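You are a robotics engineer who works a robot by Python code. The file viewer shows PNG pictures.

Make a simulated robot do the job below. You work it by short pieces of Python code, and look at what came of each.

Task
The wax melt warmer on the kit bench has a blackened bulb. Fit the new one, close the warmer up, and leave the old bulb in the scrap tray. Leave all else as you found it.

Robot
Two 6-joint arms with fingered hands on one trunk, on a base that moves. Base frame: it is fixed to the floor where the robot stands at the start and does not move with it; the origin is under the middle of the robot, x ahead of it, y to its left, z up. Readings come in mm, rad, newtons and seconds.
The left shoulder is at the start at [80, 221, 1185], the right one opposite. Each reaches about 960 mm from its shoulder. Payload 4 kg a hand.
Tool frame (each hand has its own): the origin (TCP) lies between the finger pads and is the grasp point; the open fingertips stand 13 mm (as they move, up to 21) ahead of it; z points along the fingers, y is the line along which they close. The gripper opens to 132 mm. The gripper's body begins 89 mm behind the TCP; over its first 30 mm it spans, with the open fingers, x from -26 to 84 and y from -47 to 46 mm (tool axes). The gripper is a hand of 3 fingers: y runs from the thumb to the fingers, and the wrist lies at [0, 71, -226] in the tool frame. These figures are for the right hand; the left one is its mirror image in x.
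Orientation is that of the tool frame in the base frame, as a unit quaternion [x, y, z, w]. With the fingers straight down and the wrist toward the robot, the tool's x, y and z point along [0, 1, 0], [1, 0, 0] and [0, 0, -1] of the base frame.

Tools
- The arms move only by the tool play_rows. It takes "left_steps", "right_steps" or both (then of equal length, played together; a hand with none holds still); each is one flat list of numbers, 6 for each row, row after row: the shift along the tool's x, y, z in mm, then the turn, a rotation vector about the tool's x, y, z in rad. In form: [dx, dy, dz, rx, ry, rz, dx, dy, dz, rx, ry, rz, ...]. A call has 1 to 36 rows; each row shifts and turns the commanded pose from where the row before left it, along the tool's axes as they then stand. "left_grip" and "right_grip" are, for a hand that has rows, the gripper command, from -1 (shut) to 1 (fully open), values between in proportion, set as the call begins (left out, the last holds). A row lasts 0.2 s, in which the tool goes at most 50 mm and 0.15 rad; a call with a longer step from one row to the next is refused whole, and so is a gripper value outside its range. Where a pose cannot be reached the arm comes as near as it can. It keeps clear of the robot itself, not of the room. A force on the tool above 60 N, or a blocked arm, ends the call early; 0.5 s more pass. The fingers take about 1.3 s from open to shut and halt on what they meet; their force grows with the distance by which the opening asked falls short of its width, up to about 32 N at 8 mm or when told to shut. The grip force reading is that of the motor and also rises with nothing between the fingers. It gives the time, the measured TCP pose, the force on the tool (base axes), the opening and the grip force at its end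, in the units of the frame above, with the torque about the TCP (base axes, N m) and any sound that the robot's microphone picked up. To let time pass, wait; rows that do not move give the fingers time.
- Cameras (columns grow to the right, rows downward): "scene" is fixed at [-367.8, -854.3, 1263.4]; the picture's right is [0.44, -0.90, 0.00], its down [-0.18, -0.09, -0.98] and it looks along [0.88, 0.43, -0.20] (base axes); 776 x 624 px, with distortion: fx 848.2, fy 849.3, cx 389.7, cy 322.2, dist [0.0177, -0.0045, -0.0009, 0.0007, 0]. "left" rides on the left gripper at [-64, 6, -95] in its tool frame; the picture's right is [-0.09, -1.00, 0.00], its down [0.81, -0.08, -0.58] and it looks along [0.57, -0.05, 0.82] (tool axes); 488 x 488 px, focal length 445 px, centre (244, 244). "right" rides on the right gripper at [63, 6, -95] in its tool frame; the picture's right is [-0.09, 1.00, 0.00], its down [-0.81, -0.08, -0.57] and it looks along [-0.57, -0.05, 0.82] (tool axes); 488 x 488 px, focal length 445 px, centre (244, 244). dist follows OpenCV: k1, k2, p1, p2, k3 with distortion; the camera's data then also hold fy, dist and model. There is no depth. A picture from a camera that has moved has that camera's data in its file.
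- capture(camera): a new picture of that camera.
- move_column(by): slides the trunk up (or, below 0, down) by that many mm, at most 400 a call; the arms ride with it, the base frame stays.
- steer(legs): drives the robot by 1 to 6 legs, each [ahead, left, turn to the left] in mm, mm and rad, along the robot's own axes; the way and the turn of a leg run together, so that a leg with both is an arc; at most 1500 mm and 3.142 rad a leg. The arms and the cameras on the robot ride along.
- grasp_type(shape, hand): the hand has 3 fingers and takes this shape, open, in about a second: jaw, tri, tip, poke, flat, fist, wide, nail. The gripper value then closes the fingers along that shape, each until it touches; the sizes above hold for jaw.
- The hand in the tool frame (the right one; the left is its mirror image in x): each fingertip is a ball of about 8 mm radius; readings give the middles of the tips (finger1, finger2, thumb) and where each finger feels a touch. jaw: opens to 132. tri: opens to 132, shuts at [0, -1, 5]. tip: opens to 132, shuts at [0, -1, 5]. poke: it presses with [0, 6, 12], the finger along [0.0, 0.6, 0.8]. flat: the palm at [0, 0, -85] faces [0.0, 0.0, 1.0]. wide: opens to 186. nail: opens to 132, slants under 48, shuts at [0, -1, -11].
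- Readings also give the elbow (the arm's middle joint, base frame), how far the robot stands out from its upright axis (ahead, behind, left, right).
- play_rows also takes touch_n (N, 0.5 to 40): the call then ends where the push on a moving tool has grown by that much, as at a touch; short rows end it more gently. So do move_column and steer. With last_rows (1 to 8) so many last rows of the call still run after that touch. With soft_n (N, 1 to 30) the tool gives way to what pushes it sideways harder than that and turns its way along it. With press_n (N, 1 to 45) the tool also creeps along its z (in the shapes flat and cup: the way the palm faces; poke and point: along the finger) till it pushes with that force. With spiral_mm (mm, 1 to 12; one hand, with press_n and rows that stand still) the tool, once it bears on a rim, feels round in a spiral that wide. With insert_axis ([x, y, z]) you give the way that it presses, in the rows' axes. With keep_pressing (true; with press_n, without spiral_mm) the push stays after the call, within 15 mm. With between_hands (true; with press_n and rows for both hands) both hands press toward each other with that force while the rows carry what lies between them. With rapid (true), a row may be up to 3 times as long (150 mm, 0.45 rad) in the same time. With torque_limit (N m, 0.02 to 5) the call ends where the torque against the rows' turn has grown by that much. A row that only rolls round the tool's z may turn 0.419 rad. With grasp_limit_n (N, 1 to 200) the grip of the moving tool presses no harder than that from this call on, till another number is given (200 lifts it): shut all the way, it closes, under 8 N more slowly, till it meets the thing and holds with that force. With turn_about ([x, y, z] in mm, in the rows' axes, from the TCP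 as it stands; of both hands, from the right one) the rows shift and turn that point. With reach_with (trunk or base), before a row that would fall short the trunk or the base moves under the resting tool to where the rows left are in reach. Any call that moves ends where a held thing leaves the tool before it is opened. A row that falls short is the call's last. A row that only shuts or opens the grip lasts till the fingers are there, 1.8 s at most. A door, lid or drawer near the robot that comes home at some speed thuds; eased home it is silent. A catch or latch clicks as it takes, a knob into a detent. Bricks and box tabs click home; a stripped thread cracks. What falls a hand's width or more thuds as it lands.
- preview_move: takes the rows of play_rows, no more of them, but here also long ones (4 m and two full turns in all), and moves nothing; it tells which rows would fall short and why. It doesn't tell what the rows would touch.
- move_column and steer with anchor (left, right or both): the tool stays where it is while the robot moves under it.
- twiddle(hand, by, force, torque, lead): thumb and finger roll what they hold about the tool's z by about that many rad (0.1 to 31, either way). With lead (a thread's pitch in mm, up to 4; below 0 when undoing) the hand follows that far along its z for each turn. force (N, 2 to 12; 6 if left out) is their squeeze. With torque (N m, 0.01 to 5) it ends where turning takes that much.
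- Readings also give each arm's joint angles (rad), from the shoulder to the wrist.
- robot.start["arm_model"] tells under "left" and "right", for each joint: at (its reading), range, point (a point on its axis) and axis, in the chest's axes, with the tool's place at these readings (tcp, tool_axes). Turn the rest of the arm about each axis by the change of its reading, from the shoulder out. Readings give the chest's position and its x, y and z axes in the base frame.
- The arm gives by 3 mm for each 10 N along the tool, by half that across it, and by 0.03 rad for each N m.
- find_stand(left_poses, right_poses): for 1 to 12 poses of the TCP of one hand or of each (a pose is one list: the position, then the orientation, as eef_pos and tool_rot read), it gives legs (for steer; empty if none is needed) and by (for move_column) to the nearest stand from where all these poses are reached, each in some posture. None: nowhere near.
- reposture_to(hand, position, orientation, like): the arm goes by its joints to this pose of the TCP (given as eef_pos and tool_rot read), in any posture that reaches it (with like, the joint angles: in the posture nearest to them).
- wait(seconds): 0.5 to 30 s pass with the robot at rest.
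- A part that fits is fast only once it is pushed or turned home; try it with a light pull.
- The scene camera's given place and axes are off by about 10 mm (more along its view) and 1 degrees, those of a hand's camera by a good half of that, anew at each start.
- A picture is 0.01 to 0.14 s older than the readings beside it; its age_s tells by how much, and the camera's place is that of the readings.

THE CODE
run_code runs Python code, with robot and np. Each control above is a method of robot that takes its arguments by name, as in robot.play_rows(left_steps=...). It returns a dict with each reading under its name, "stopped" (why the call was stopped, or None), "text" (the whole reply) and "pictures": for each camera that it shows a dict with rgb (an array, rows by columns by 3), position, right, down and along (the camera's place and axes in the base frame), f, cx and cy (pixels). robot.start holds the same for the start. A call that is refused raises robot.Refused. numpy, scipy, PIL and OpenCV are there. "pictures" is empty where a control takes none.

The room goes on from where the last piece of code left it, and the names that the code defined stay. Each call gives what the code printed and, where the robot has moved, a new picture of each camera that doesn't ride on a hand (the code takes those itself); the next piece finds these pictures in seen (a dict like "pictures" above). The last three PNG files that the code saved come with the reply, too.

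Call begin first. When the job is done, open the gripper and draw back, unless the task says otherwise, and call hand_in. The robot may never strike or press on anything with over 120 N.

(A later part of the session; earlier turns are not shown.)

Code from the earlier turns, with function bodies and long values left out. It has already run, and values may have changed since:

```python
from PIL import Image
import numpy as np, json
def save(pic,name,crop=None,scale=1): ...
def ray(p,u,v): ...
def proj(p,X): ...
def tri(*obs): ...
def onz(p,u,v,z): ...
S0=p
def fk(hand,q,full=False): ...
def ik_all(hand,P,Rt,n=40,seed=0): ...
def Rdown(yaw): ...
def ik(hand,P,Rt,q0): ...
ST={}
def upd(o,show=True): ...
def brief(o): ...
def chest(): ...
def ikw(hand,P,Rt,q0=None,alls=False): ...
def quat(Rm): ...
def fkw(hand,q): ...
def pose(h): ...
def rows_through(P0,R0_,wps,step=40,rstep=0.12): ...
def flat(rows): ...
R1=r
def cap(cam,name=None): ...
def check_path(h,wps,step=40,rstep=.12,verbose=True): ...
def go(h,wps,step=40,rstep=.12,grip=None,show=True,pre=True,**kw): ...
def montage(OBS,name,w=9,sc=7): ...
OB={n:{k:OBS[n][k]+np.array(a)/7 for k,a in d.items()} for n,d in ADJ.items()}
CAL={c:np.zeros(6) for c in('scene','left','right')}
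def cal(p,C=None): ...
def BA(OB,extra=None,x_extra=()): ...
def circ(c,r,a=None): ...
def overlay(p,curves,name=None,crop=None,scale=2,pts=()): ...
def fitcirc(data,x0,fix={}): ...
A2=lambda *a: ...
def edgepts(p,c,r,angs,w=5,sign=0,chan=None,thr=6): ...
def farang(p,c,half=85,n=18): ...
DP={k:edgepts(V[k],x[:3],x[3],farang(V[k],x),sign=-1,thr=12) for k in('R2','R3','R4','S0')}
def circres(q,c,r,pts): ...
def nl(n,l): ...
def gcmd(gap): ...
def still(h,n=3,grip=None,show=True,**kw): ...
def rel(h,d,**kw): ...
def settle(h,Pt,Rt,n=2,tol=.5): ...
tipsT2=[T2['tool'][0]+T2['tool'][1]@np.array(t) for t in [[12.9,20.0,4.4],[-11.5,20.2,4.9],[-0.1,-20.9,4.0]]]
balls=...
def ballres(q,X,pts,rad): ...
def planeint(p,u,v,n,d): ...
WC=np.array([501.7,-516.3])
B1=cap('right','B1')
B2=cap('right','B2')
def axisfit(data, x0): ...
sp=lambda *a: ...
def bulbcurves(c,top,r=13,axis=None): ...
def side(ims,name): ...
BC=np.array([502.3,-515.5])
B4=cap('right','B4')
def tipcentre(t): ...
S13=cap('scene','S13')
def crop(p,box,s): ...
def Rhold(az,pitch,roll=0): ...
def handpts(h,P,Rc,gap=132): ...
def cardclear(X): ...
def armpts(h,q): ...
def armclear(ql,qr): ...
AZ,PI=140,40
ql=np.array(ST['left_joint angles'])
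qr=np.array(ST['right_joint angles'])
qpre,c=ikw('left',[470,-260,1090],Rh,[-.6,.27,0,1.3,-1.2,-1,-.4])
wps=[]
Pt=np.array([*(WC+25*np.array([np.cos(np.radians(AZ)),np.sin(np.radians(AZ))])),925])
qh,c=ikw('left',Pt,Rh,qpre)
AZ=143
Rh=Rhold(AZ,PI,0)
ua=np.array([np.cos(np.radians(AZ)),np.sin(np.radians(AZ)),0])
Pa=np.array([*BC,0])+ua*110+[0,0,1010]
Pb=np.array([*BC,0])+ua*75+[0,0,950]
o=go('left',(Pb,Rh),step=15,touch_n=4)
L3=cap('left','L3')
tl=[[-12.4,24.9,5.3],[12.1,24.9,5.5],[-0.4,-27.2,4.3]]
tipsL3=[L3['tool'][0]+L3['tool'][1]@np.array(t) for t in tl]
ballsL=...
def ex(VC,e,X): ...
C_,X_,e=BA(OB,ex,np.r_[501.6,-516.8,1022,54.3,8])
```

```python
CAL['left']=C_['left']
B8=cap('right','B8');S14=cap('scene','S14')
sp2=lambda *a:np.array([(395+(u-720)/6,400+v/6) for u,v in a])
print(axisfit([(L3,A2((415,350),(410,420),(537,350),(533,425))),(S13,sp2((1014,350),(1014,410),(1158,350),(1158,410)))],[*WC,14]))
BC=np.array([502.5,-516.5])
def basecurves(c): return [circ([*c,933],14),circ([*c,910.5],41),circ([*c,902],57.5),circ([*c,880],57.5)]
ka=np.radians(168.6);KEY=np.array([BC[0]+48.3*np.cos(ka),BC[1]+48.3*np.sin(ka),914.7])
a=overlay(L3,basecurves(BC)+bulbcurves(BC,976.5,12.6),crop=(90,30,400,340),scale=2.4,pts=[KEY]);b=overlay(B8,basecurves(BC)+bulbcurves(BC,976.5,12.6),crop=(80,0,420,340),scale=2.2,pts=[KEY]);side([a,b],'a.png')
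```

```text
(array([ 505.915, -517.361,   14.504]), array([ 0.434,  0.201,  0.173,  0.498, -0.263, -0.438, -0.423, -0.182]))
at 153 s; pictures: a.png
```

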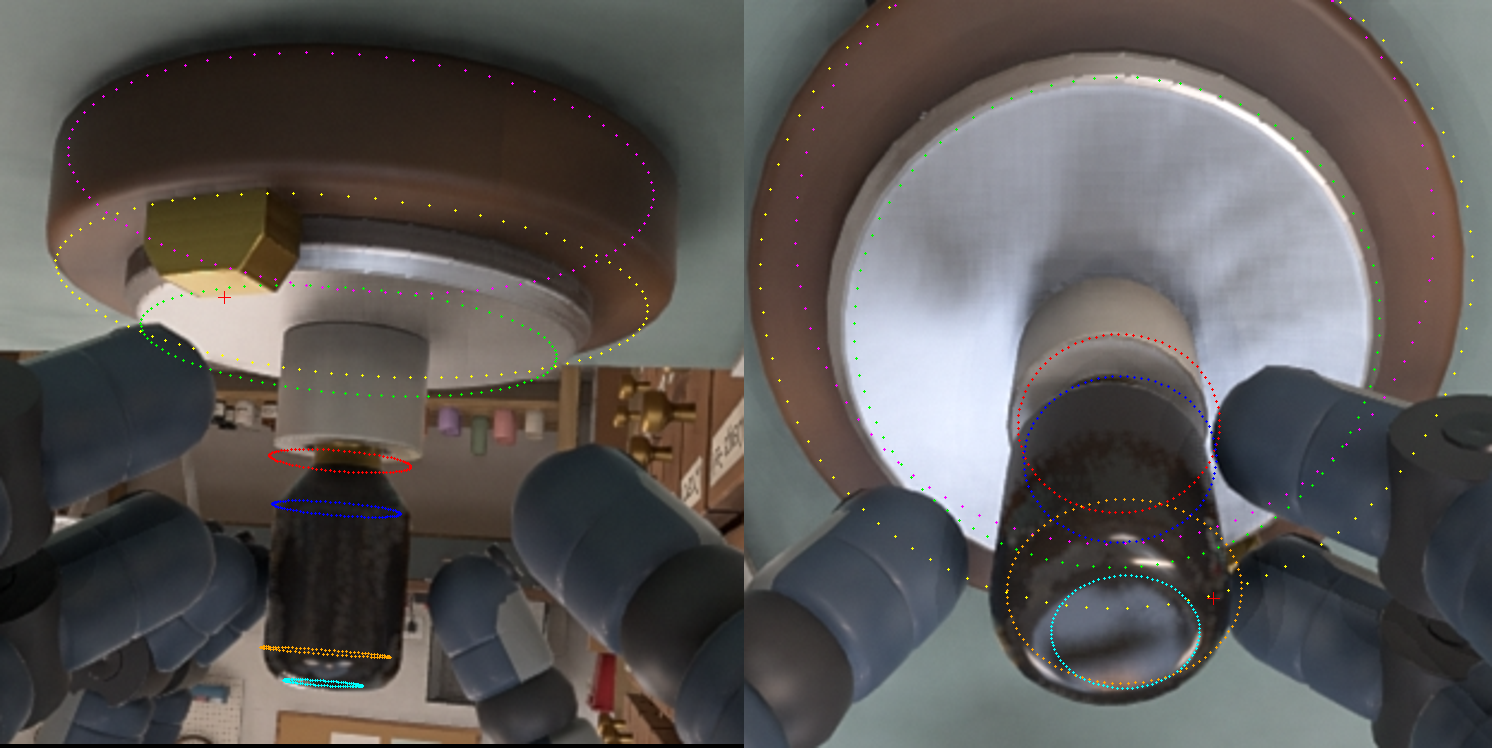

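```python
BC=np.array([502.6,-515.5])
o=still('left',4,grip=gcmd(44),show=False);tl=np.array(o['left_fingertips']);print(tl)
AZ=143;Rh=Rhold(AZ,40,-1.5)
F=np.array([*(BC+54*np.array([np.cos(np.radians(196)),np.sin(np.radians(196))])),910.3])
Phold=F-Rh@tl[0]
for t in tl:
    X=Phold+Rh@t;print(X.round(1),'r',np.linalg.norm(X[:2]-BC).round(1))
qh,c=ikw('left',Phold,Rh);print(qh,c,[round(armclear(qh,ikw('right',[*BC,963],Rdown(y))[0])) for y in(-160,-130,-100)])
go('left',[(Phold+ua*25+[0,0,16],Rh),(Phold+[0,0,10],Rh)],step=5,touch_n=3)
L4=cap('left','L4');B9=cap('right','B9');S15=cap('scene','S15')
side([Image.fromarray(L4['rgb']).rotate(180).resize((732,732)),Image.fromarray(B9['rgb']).resize((732,732))],'a.png');crop(S15,(350,380,520,520),6).save('b.png')
```

```text
[[-12.7  30.1   5.8]
 [ 11.3  29.9   4.9]
 [  0.5 -30.3   4.3]]
[ 450.7 -530.4  910.3] r 54.0
[ 463.  -538.6  929.3] r 45.9
[ 492.3 -485.7  920.2] r 31.5
[-0.697  0.358  0.     0.95  -1.096 -1.192 -0.389] 1.7246158355187355e-28 [37, 49, 49]
t=157.5 stopped=None
 left: p=[471.6, -507.2, 934.6] F=[0.4, -0.5, -0.2] T=[-0.03, -0.03, 0.01] gap=42.8 gf=0.0
 right: p=[500.5, -513.6, 962.0] F=[0.5, 0.3, 0.2] T=[0.03, -0.01, 0.02] gap=28.2 gf=0.1
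 left joints allow a turn about the tool's z of: [1.92, -3.84]
at 158 s; pictures: scene, a.png, b.png
```

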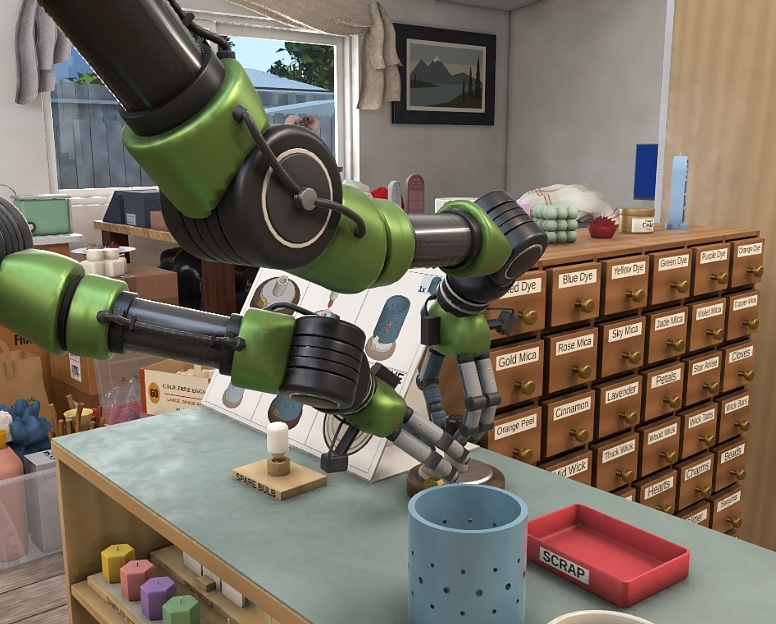

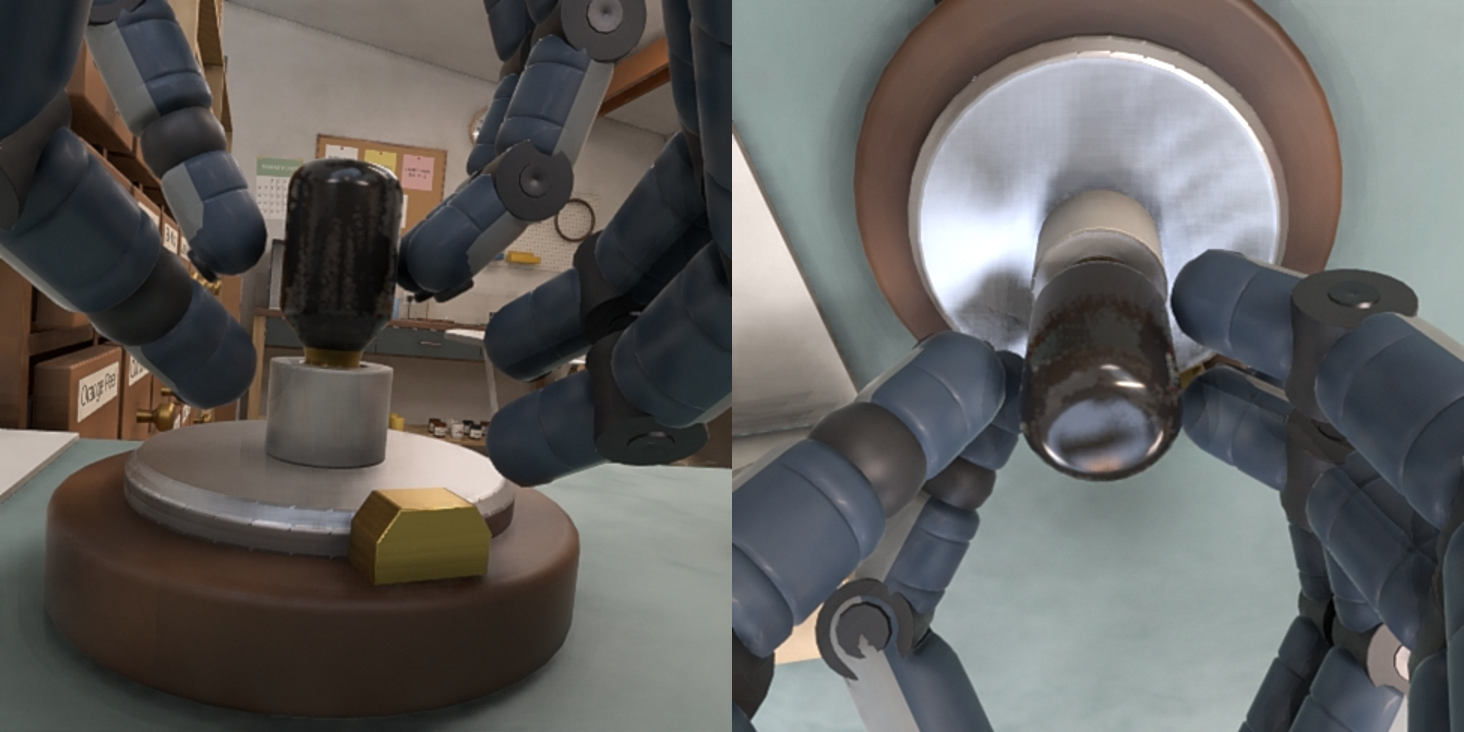

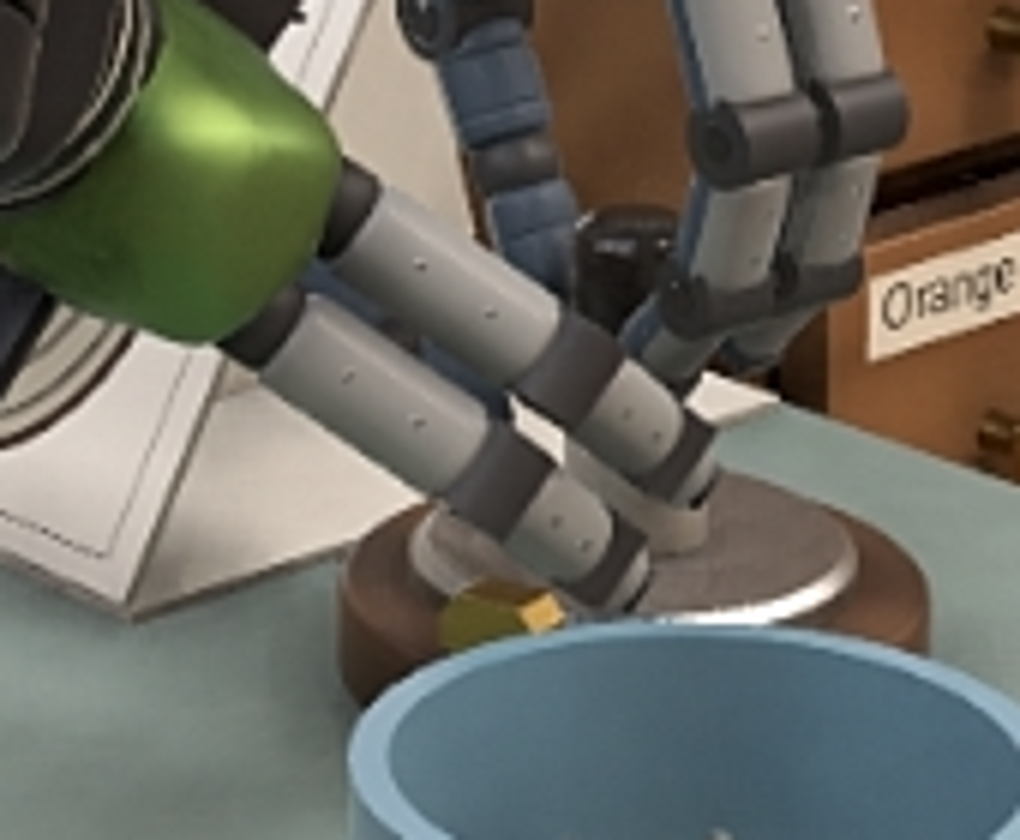

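```python
def raw(h,d,n=1,zeros=3,show=True,**kw):
    P,Rc=pose(h);s=list(Rc.T@np.array(d,float)/n)+[0,0,0]
    o=upd(robot.play_rows(**{h+'_steps':[float(x) for x in s*n+[0]*(6*zeros)]},**kw),False)
    if show or o['stopped']: brief(o)
    return o
def line(o,h): print(h,o[h+'_eef_pos'],'F',o.get(h+'_mean force',o[h+'_ft_force']),'T',o[h+'_torque'],'gap',o[h+'_finger_gap'],'gf',o[h+'_finger_force'],'touch',o.get(h+'_touch'),[ (k,v) for k,v in o.items() if 'sound' in k or 'heard' in k])
o=go('left',(Phold+[0,0,-4],Rh),step=1,touch_n=3,pre=False)
for i in range(5):
    o=raw('left',[0,0,-.8],show=False);line(o,'left')
    if o['left_mean force'][2]>8: break
L5=cap('left','L5');Image.fromarray(L5['rgb']).rotate(180).resize((976,976)).save('a.png')
```

```text
t=161.1 stopped=stopped in row 15 (left hand): the force on the tool changed by as much as was asked; the commanded pose now lies on the row's line, as far along as the tool got
 left: p=[471.6, -508.3, 921.4] F=[-0.1, 0.4, 0.9] T=[0.04, -0.06, 0.03] gap=43.1 gf=0.1
 right: p=[500.6, -513.7, 962.1] F=[0.0, -0.5, 0.0] T=[-0.05, 0.01, 0.0] gap=28.2 gf=0.0
 left_touch: [None, None, [-5.2, -34.4, 15.0]]
 left joints allow a turn about the tool's z of: [1.92, -3.84]
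 stopped in row 15 (left hand): the force on the tool changed by as much as was asked; the commanded pose now lies on the row's line, as far along as the tool got
left [471.1, -508.5, 920.9] F [1.02, 0.26, 1.77] T [0.01, -0.09, 0.0] gap 44.2 gf 0.0 touch [None, None, [-5.4, -33.9, 14.1]] []
left [470.3, -509.2, 922.9] F [-0.65, 0.82, 3.47] T [0.14, -0.12, 0.04] gap 42.7 gf 0.0 touch [None, None, [-5.0, -32.7, 13.7]] []
left [470.3, -509.4, 922.7] F [-0.58, 0.6, 4.71] T [0.11, -0.11, 0.05] gap 43.4 gf 0.1 touch [None, None, [-4.6, -32.5, 13.6]] []
left [470.2, -509.4, 922.7] F [-0.62, 0.35, 6.11] T [0.17, -0.15, 0.07] gap 42.7 gf 0.1 touch [None, None, [-5.0, -35.0, 14.3]] []
left [469.5, -510.6, 924.2] F [-0.85, 0.78, 7.39] T [0.16, -0.17, 0.06] gap 43.5 gf 0.0 touch [None, None, [-6.0, -33.6, 14.5]] []
at 166 s; pictures: scene, a.png
```

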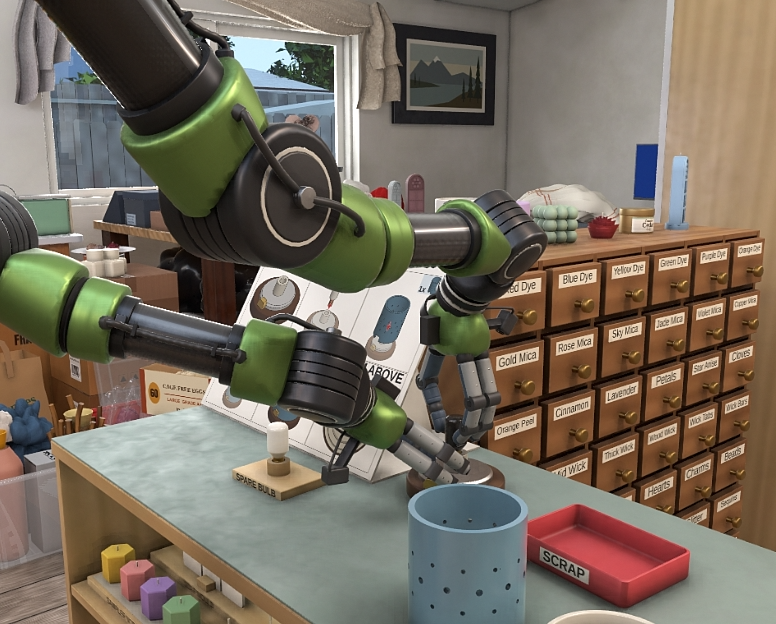

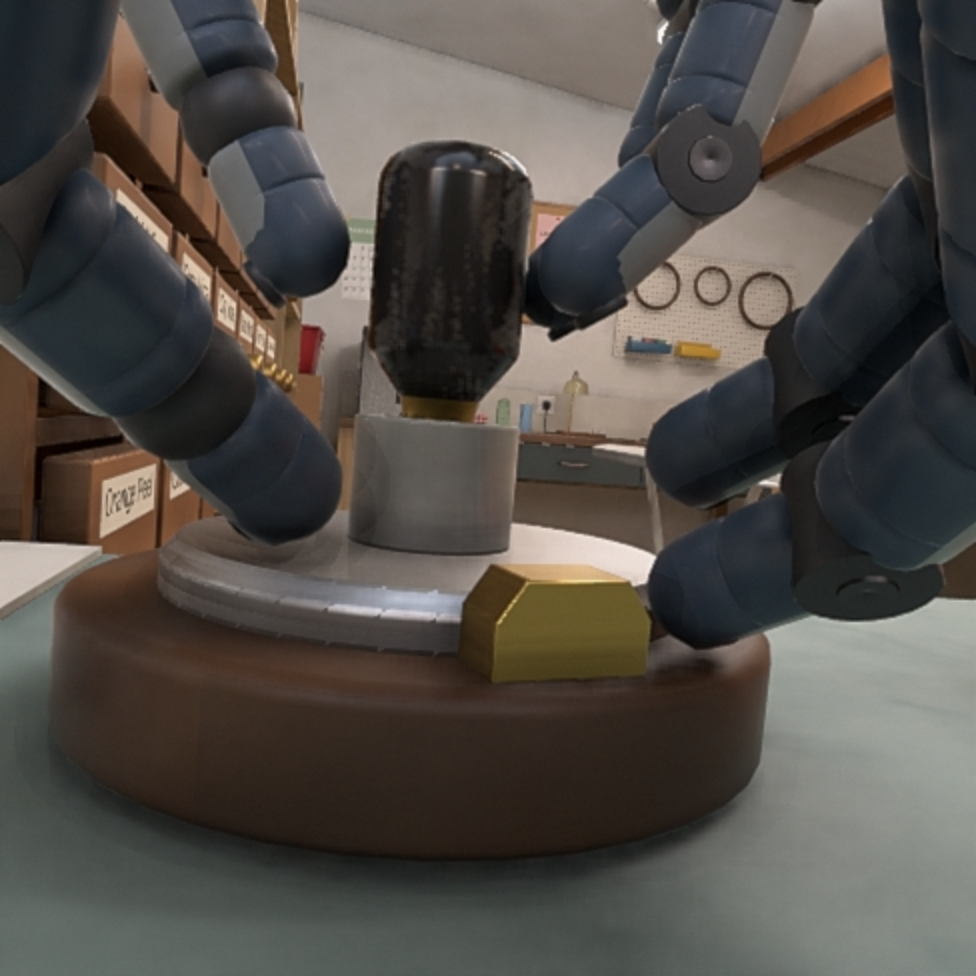

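```python
for i in range(5):
    o=upd(robot.play_rows(left_steps=[0,0,0,0,0,.015]+[0]*18,turn_about=[0,-30,8]),False);line(o,'left')
    t=o.get('left_touch')
    if t and t[0] is not None and o['left_mean force'][2]>11: break
L5=cap('left','L5');Image.fromarray(L5['rgb']).rotate(180).resize((976,976)).save('a.png')
```

```text
left [469.7, -510.1, 924.2] F [-1.17, -0.37, 6.95] T [0.1, -0.12, 0.02] gap 42.9 gf 0.2 touch [[-16.3, 29.7, 14.6], None, [-4.8, -33.9, 15.4]] []
left [469.8, -510.4, 924.1] F [-0.93, -0.15, 9.07] T [-0.07, 0.03, 0.03] gap 43.2 gf 0.0 touch [[-15.9, 30.3, 14.6], None, [-5.5, -34.3, 14.9]] []
left [471.8, -509.4, 923.4] F [0.24, -0.4, 8.13] T [-0.11, 0.04, 0.05] gap 44.7 gf 0.1 touch [[-15.7, 30.0, 13.8], None, [-5.4, -35.2, 15.1]] []
left [471.5, -509.5, 923.5] F [0.66, -1.0, 10.49] T [-0.2, 0.14, 0.08] gap 44.2 gf 0.0 touch [[-16.3, 29.8, 14.0], None, [-5.2, -33.6, 13.8]] []
left [470.1, -510.9, 923.7] F [0.26, -1.04, 11.33] T [-0.27, 0.23, 0.02] gap 42.8 gf 0.0 touch [[-15.9, 30.1, 14.7], None, [-4.9, -34.2, 13.6]] []
at 170 s; pictures: scene, a.png
```

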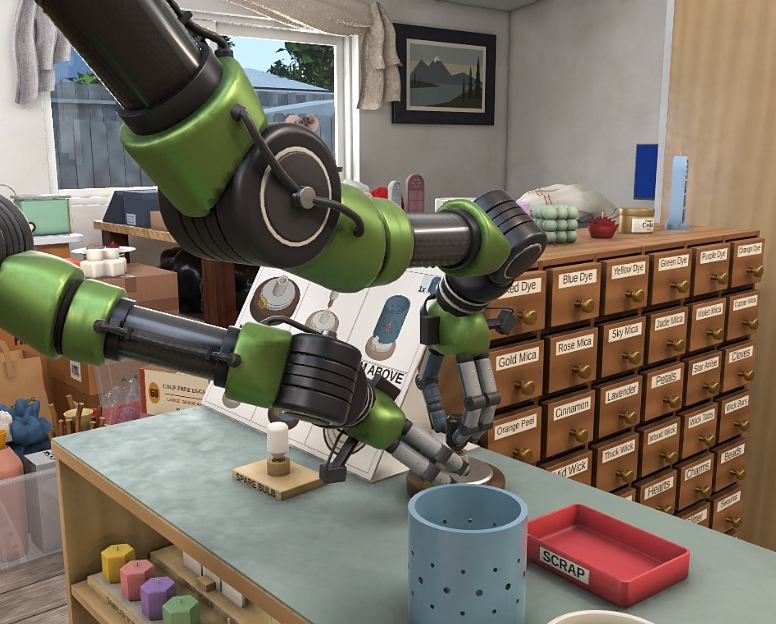

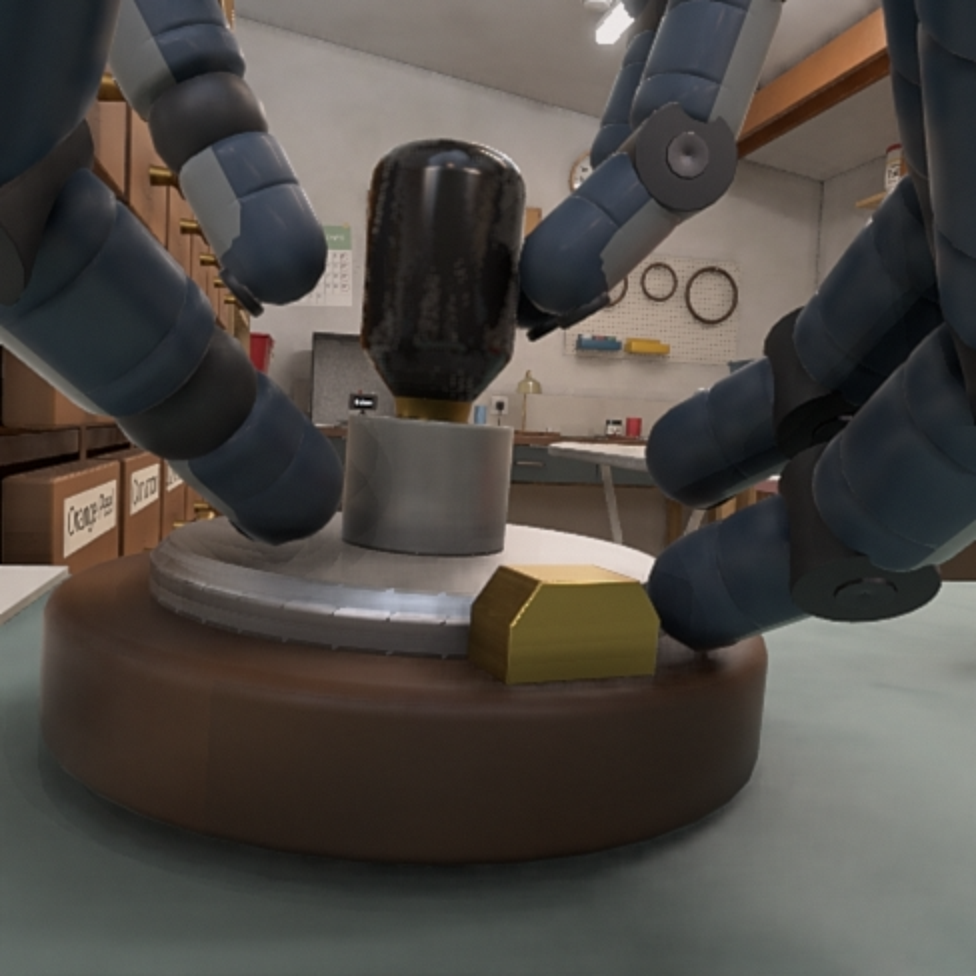

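```python
ims=[]
for i in range(4):
    o=upd(robot.play_rows(left_steps=[0,0,0,0,0,-.015]+[0]*18,turn_about=[0,-30,8]),False);line(o,'left')
    ims.append(crop(cap('scene'),(395,400,515,510),3))
side(ims,'b.png')
L5=cap('left','L5');Image.fromarray(L5['rgb']).rotate(180).resize((976,976)).save('a.png')
B9=cap('right','B9');save(B9,'c.png',scale=2)
```

```text
left [470.5, -510.7, 923.2] F [0.63, -0.76, 10.63] T [-0.24, 0.15, 0.05] gap 44.1 gf 0.1 touch [[-15.2, 29.9, 14.2], None, None] []
left [470.7, -510.2, 923.3] F [0.41, 0.61, 9.95] T [-0.24, 0.16, -0.01] gap 43.5 gf 0.0 touch [[-15.9, 29.2, 13.9], None, [-4.8, -34.3, 13.8]] []
left [471.0, -510.1, 923.2] F [-0.77, 0.13, 8.95] T [-0.03, 0.05, -0.07] gap 43.9 gf 0.1 touch [[-16.2, 28.7, 14.0], None, [-5.1, -33.6, 13.5]] []
left [471.0, -510.1, 923.4] F [0.4, 0.0, 7.34] T [0.14, -0.17, 0.01] gap 44.1 gf 0.1 touch [None, None, [-4.7, -33.9, 13.8]] []
at 175 s; pictures: scene, b.png, a.png, c.png
```

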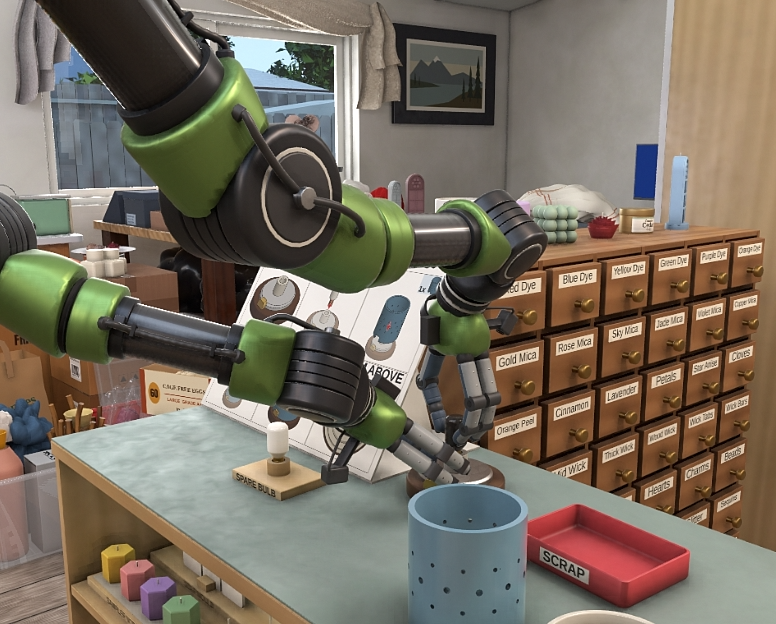

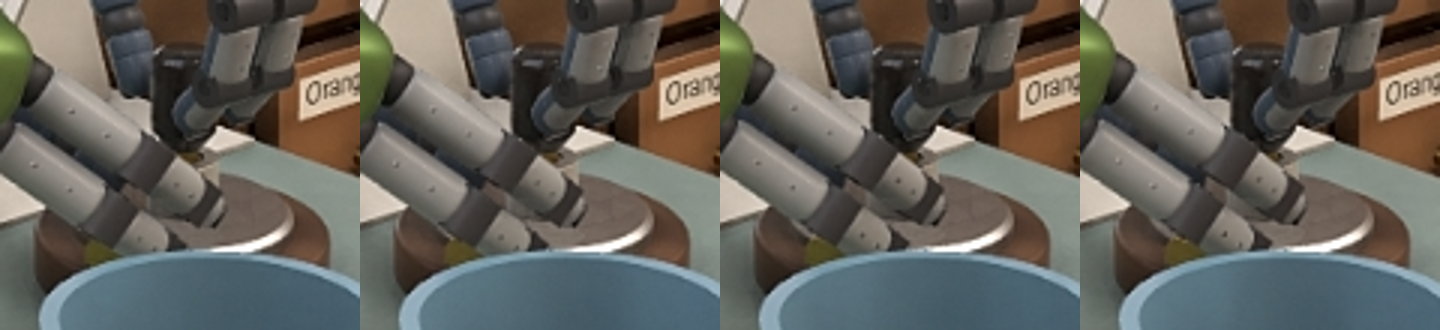

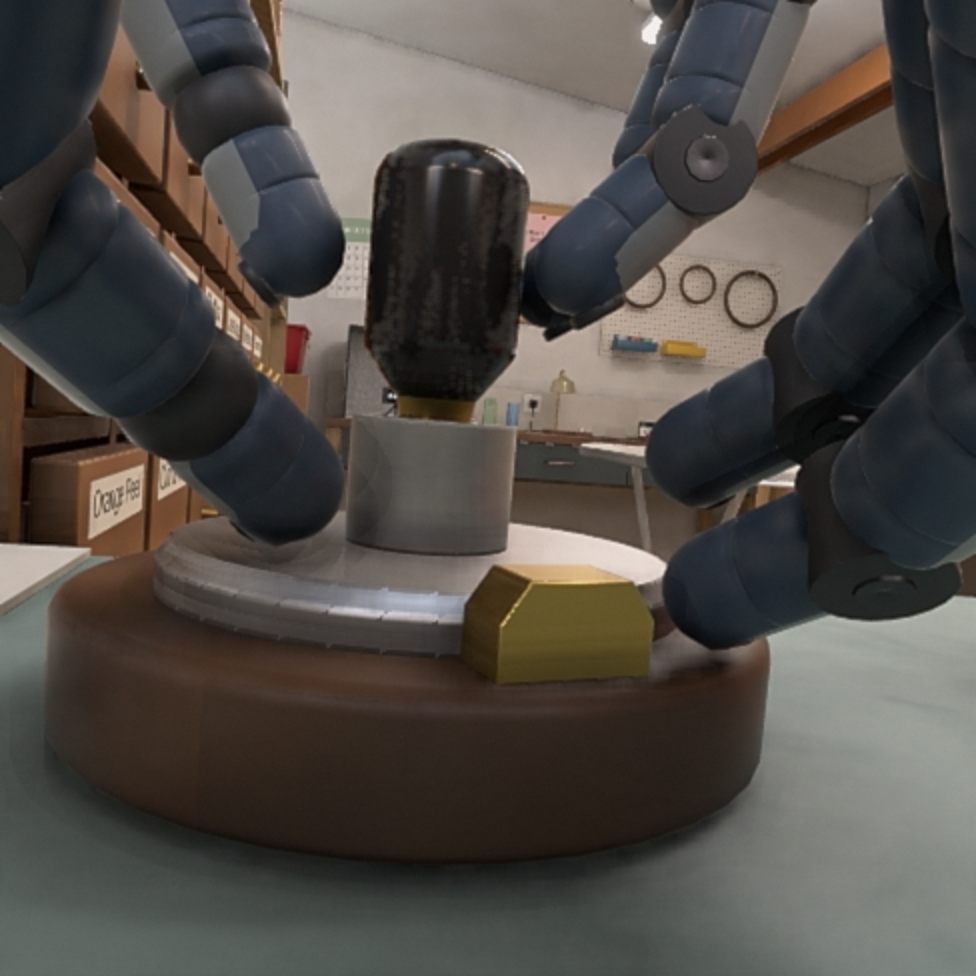

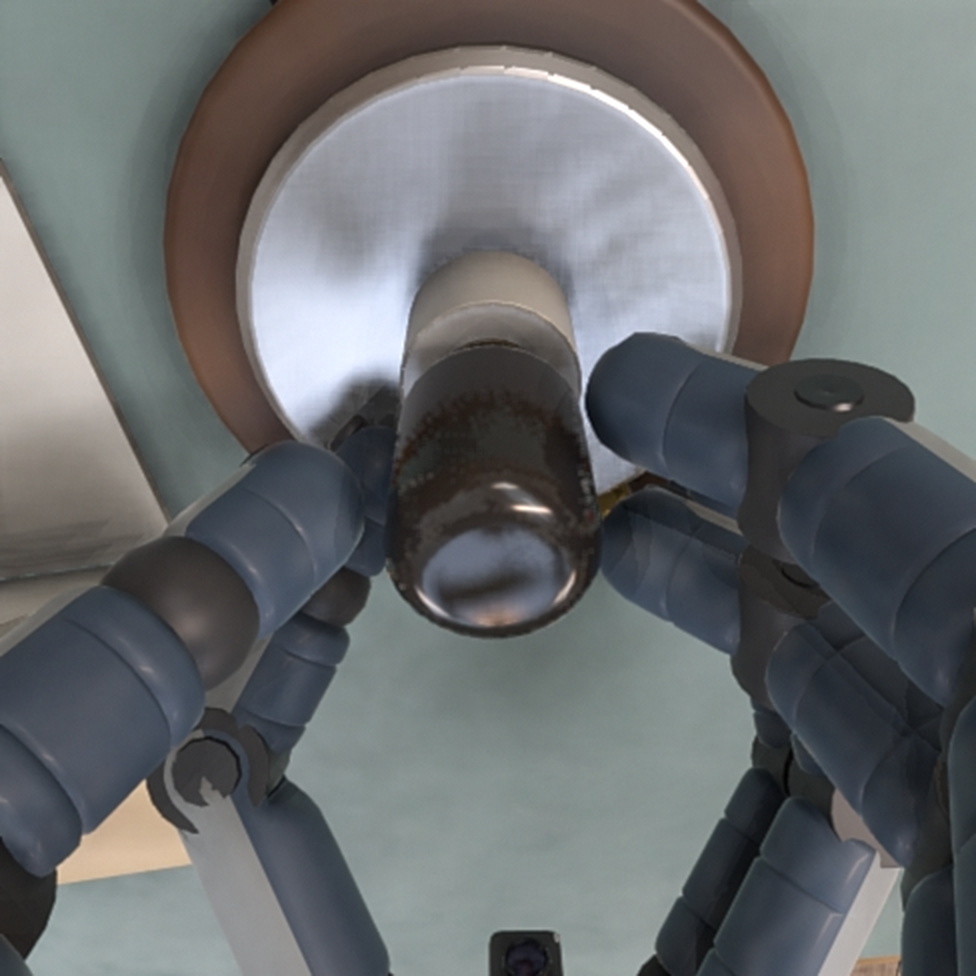

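```python
o=upd(robot.play_rows(left_steps=[0,0,0,0,0,.012]+[0]*18,turn_about=[0,-30,8]),False);line(o,'left')
for i in range(3):
    o=raw('left',[0,0,-.8],show=False);line(o,'left')
o=upd(robot.wait(seconds=1),False);line(o,'left');line(o,'right')
def lview(p,box=None,s=2):
    im=Image.fromarray(p['rgb']).rotate(180)
    if box: im=im.crop(box)
    return im.resize((int(im.width*s),int(im.height*s)),Image.BICUBIC)
L6=cap('left','L6');B10=cap('right','B10');side([lview(L6,s=1.5),crop(B10,(0,0,488,488),1.5)],'a.png')
```

```text
left [471.0, -510.4, 923.2] F [0.27, -1.09, 8.78] T [-0.03, -0.04, -0.01] gap 44.2 gf 0.0 touch [[-16.3, 29.9, 14.3], None, [-4.7, -33.4, 14.1]] []
left [470.7, -510.4, 923.3] F [-0.74, -1.22, 10.3] T [-0.02, 0.04, -0.08] gap 43.5 gf 0.2 touch [[-16.0, 29.2, 14.6], None, [-5.7, -33.5, 13.9]] []
left [470.8, -510.5, 923.2] F [0.34, -1.34, 12.02] T [0.0, -0.11, 0.04] gap 44.1 gf 0.1 touch [[-15.7, 30.1, 14.4], None, [-5.3, -34.0, 14.6]] []
left [470.6, -510.4, 923.2] F [-0.87, 0.4, 12.56] T [-0.01, -0.05, -0.03] gap 43.6 gf 0.0 touch [[-16.1, 30.7, 14.3], None, [-5.3, -34.1, 13.7]] []
left [470.4, -510.5, 923.3] F [-1.32, 0.42, 13.42] T [-0.03, 0.03, -0.1] gap 43.7 gf 0.0 touch [[-16.0, 28.8, 14.4], None, [-4.8, -33.1, 14.6]] []
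right [500.2, -513.8, 962.2] F [0.21, -0.19, -0.1] T [0.02, 0.03, 0.0] gap 28.2 gf 0.0 touch None []
at 180 s; pictures: scene, a.png
```

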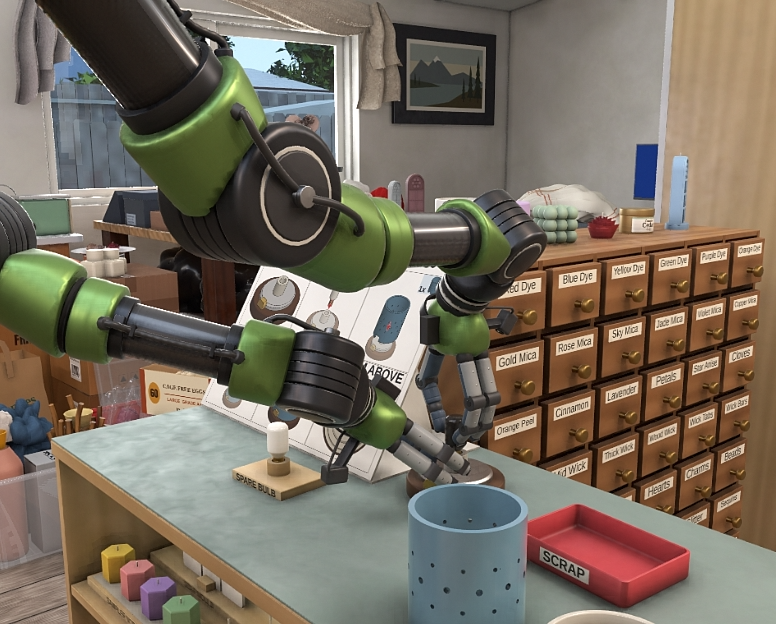

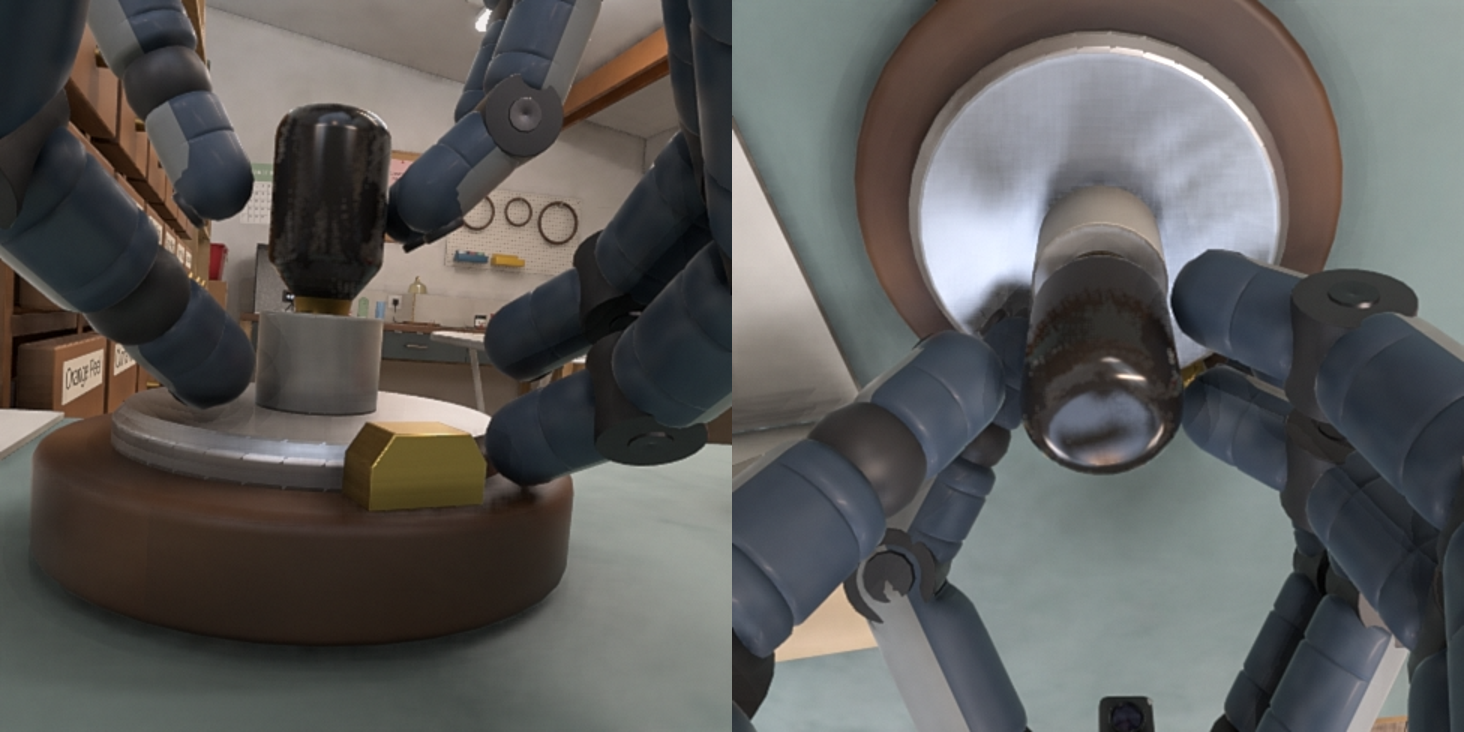

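```python
def yaw(h='right'):
    Rc=pose(h)[1];return float(np.degrees(np.arctan2(Rc[1,1],Rc[0,1])))
def tilt(h='right'): return pose(h)[1][:2,2].round(3)
def turn(a,step=.1,dz=0,zeros=2,**kw):
    n=int(np.ceil(abs(a)/step));o=upd(robot.play_rows(right_steps=[0,0,dz/n,0,0,a/n]*n+[0]*(6*zeros),**kw),False)
    if o['stopped']: print('STOP',o['stopped'])
    return o
def grab(f=6):
    still('right',1,grip=-1,grasp_limit_n=f,show=False);o=still('right',3,show=False)
    line(o,'right');print('  centre',tipcentre(o['right_fingertips']),'yaw',round(yaw(),1),'tilt',tilt());return o
upd(robot.play_rows(right_steps=[1.5,0,-1.5,0,0,0]+[0]*12,right_grip=gcmd(33)),False)
turn(.55,step=.14);o=grab()
La=cap('left')
o=turn(-.8,step=.06,torque_limit=.25);line(o,'right');line(o,'left');print(yaw())
Lb=cap('left')
side([lview(La,(130,40,330,300),3.5),lview(Lb,(130,40,330,300),3.5)],'a.png')
```

```text
right [502.3, -515.4, 964.1] F [-1.04, -0.55, -0.15] T [0.0, -0.02, 0.02] gap 18.1 gf 5.5 touch [[7.8, 13.1, 6.1], [-6.4, 11.7, 5.5], [0.7, -10.9, 4.4]] []
  centre (array([-0.1,  1.6]), 19.6) yaw -149.0 tilt [-0.001 -0.002]
right [499.4, -512.4, 962.1] F [-7.11, -0.92, 0.07] T [0.0, 0.06, -0.14] gap 17.4 gf 5.6 touch [[8.8, 12.9, 5.8], [-6.5, 11.9, 4.6], [-0.1, -9.5, 3.3]] []
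left [470.4, -510.5, 923.2] F [0.03, 0.93, 13.03] T [-0.07, 0.02, 0.02] gap 43.5 gf 0.0 touch [[-15.5, 28.7, 14.1], None, [-5.9, -33.5, 13.9]] []
-103.55344481087633
at 189 s; pictures: scene, a.png
```

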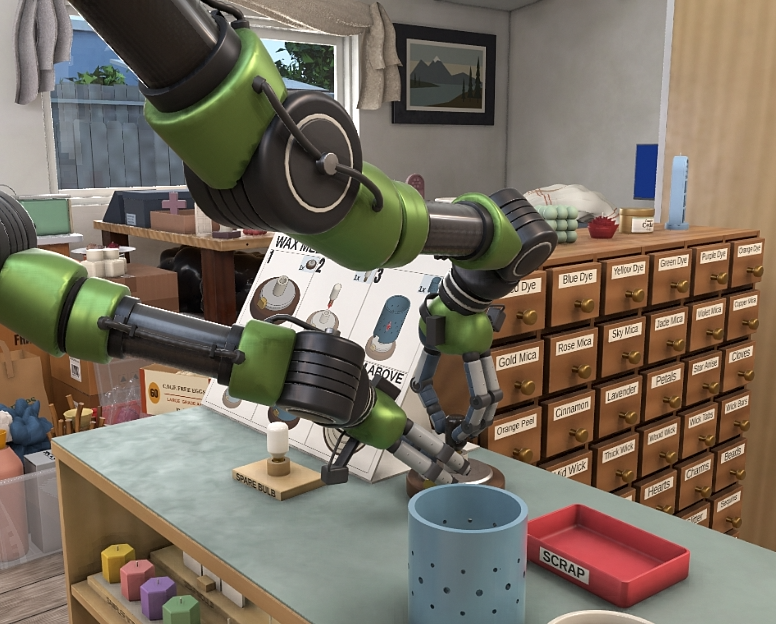

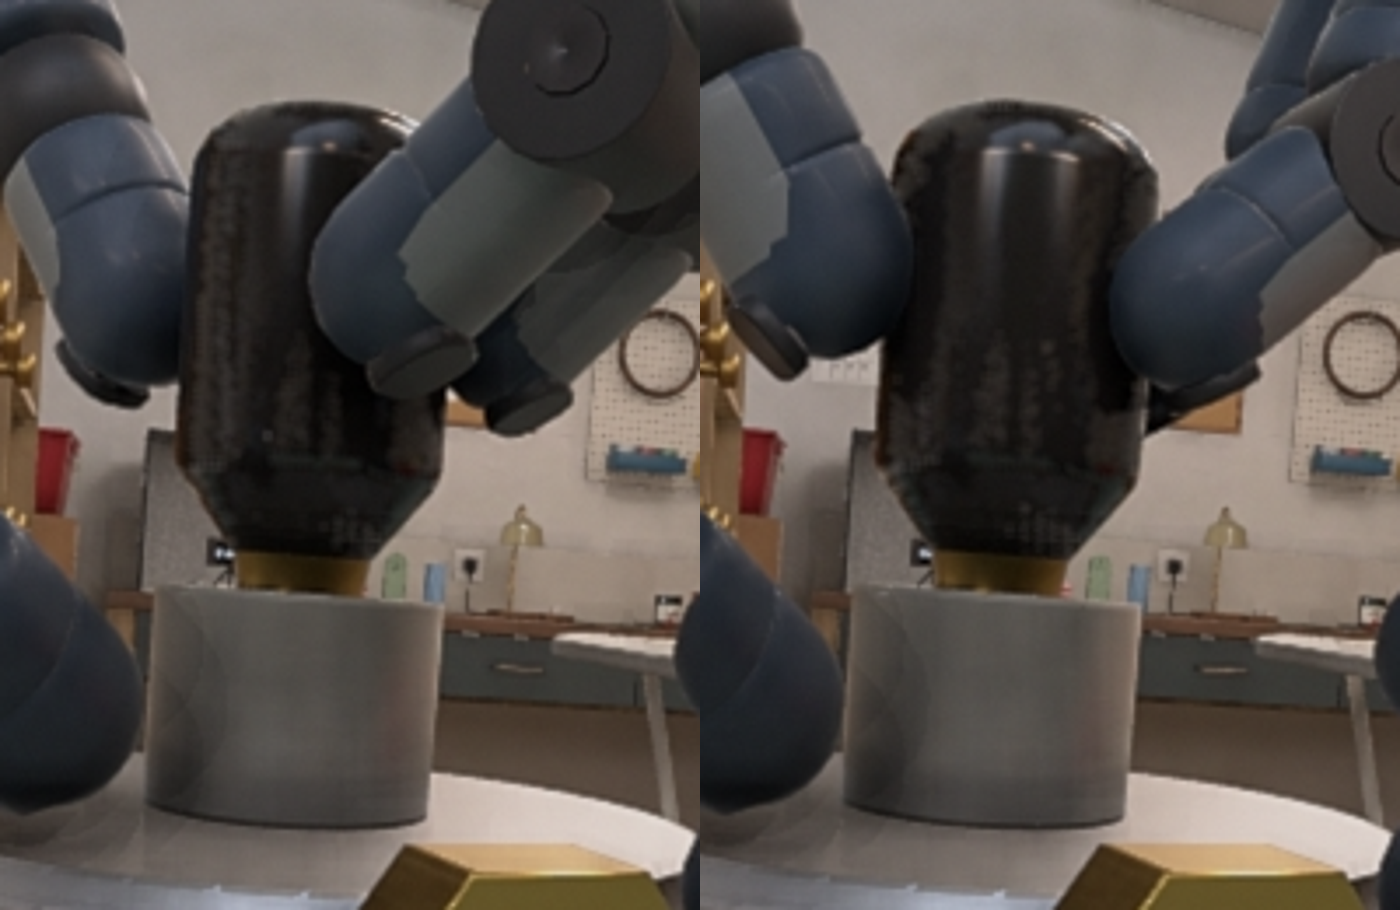

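```python
o=still('right',3,show=False);line(o,'right')
o=still('right',3,grip=gcmd(33),show=False);line(o,'right')
Lc=cap('left');Bc=cap('right')
side([lview(Lc,(130,40,330,300),3),crop(Bc,(100,100,400,360),3)],'a.png')
side([crop(S0,(295,255,385,350),8),crop(R1,(170,10,280,150),5.4)],'b.png')
side([crop(B1,(50,430,130,488),8),crop(B4,(70,420,150,488),8)],'c.png')
```

```text
right [499.4, -512.3, 962.1] F [-6.75, -0.74, 0.49] T [-0.01, 0.03, -0.18] gap 17.4 gf 5.8 touch [[8.6, 13.7, 6.8], [-7.0, 11.6, 5.4], [-0.3, -10.5, 2.5]] []
right [499.4, -511.9, 961.6] F [-0.6, -0.21, 0.36] T [0.04, 0.0, 0.04] gap 33.9 gf 0.1 touch None []
at 193 s; pictures: scene, a.png, b.png, c.png
```

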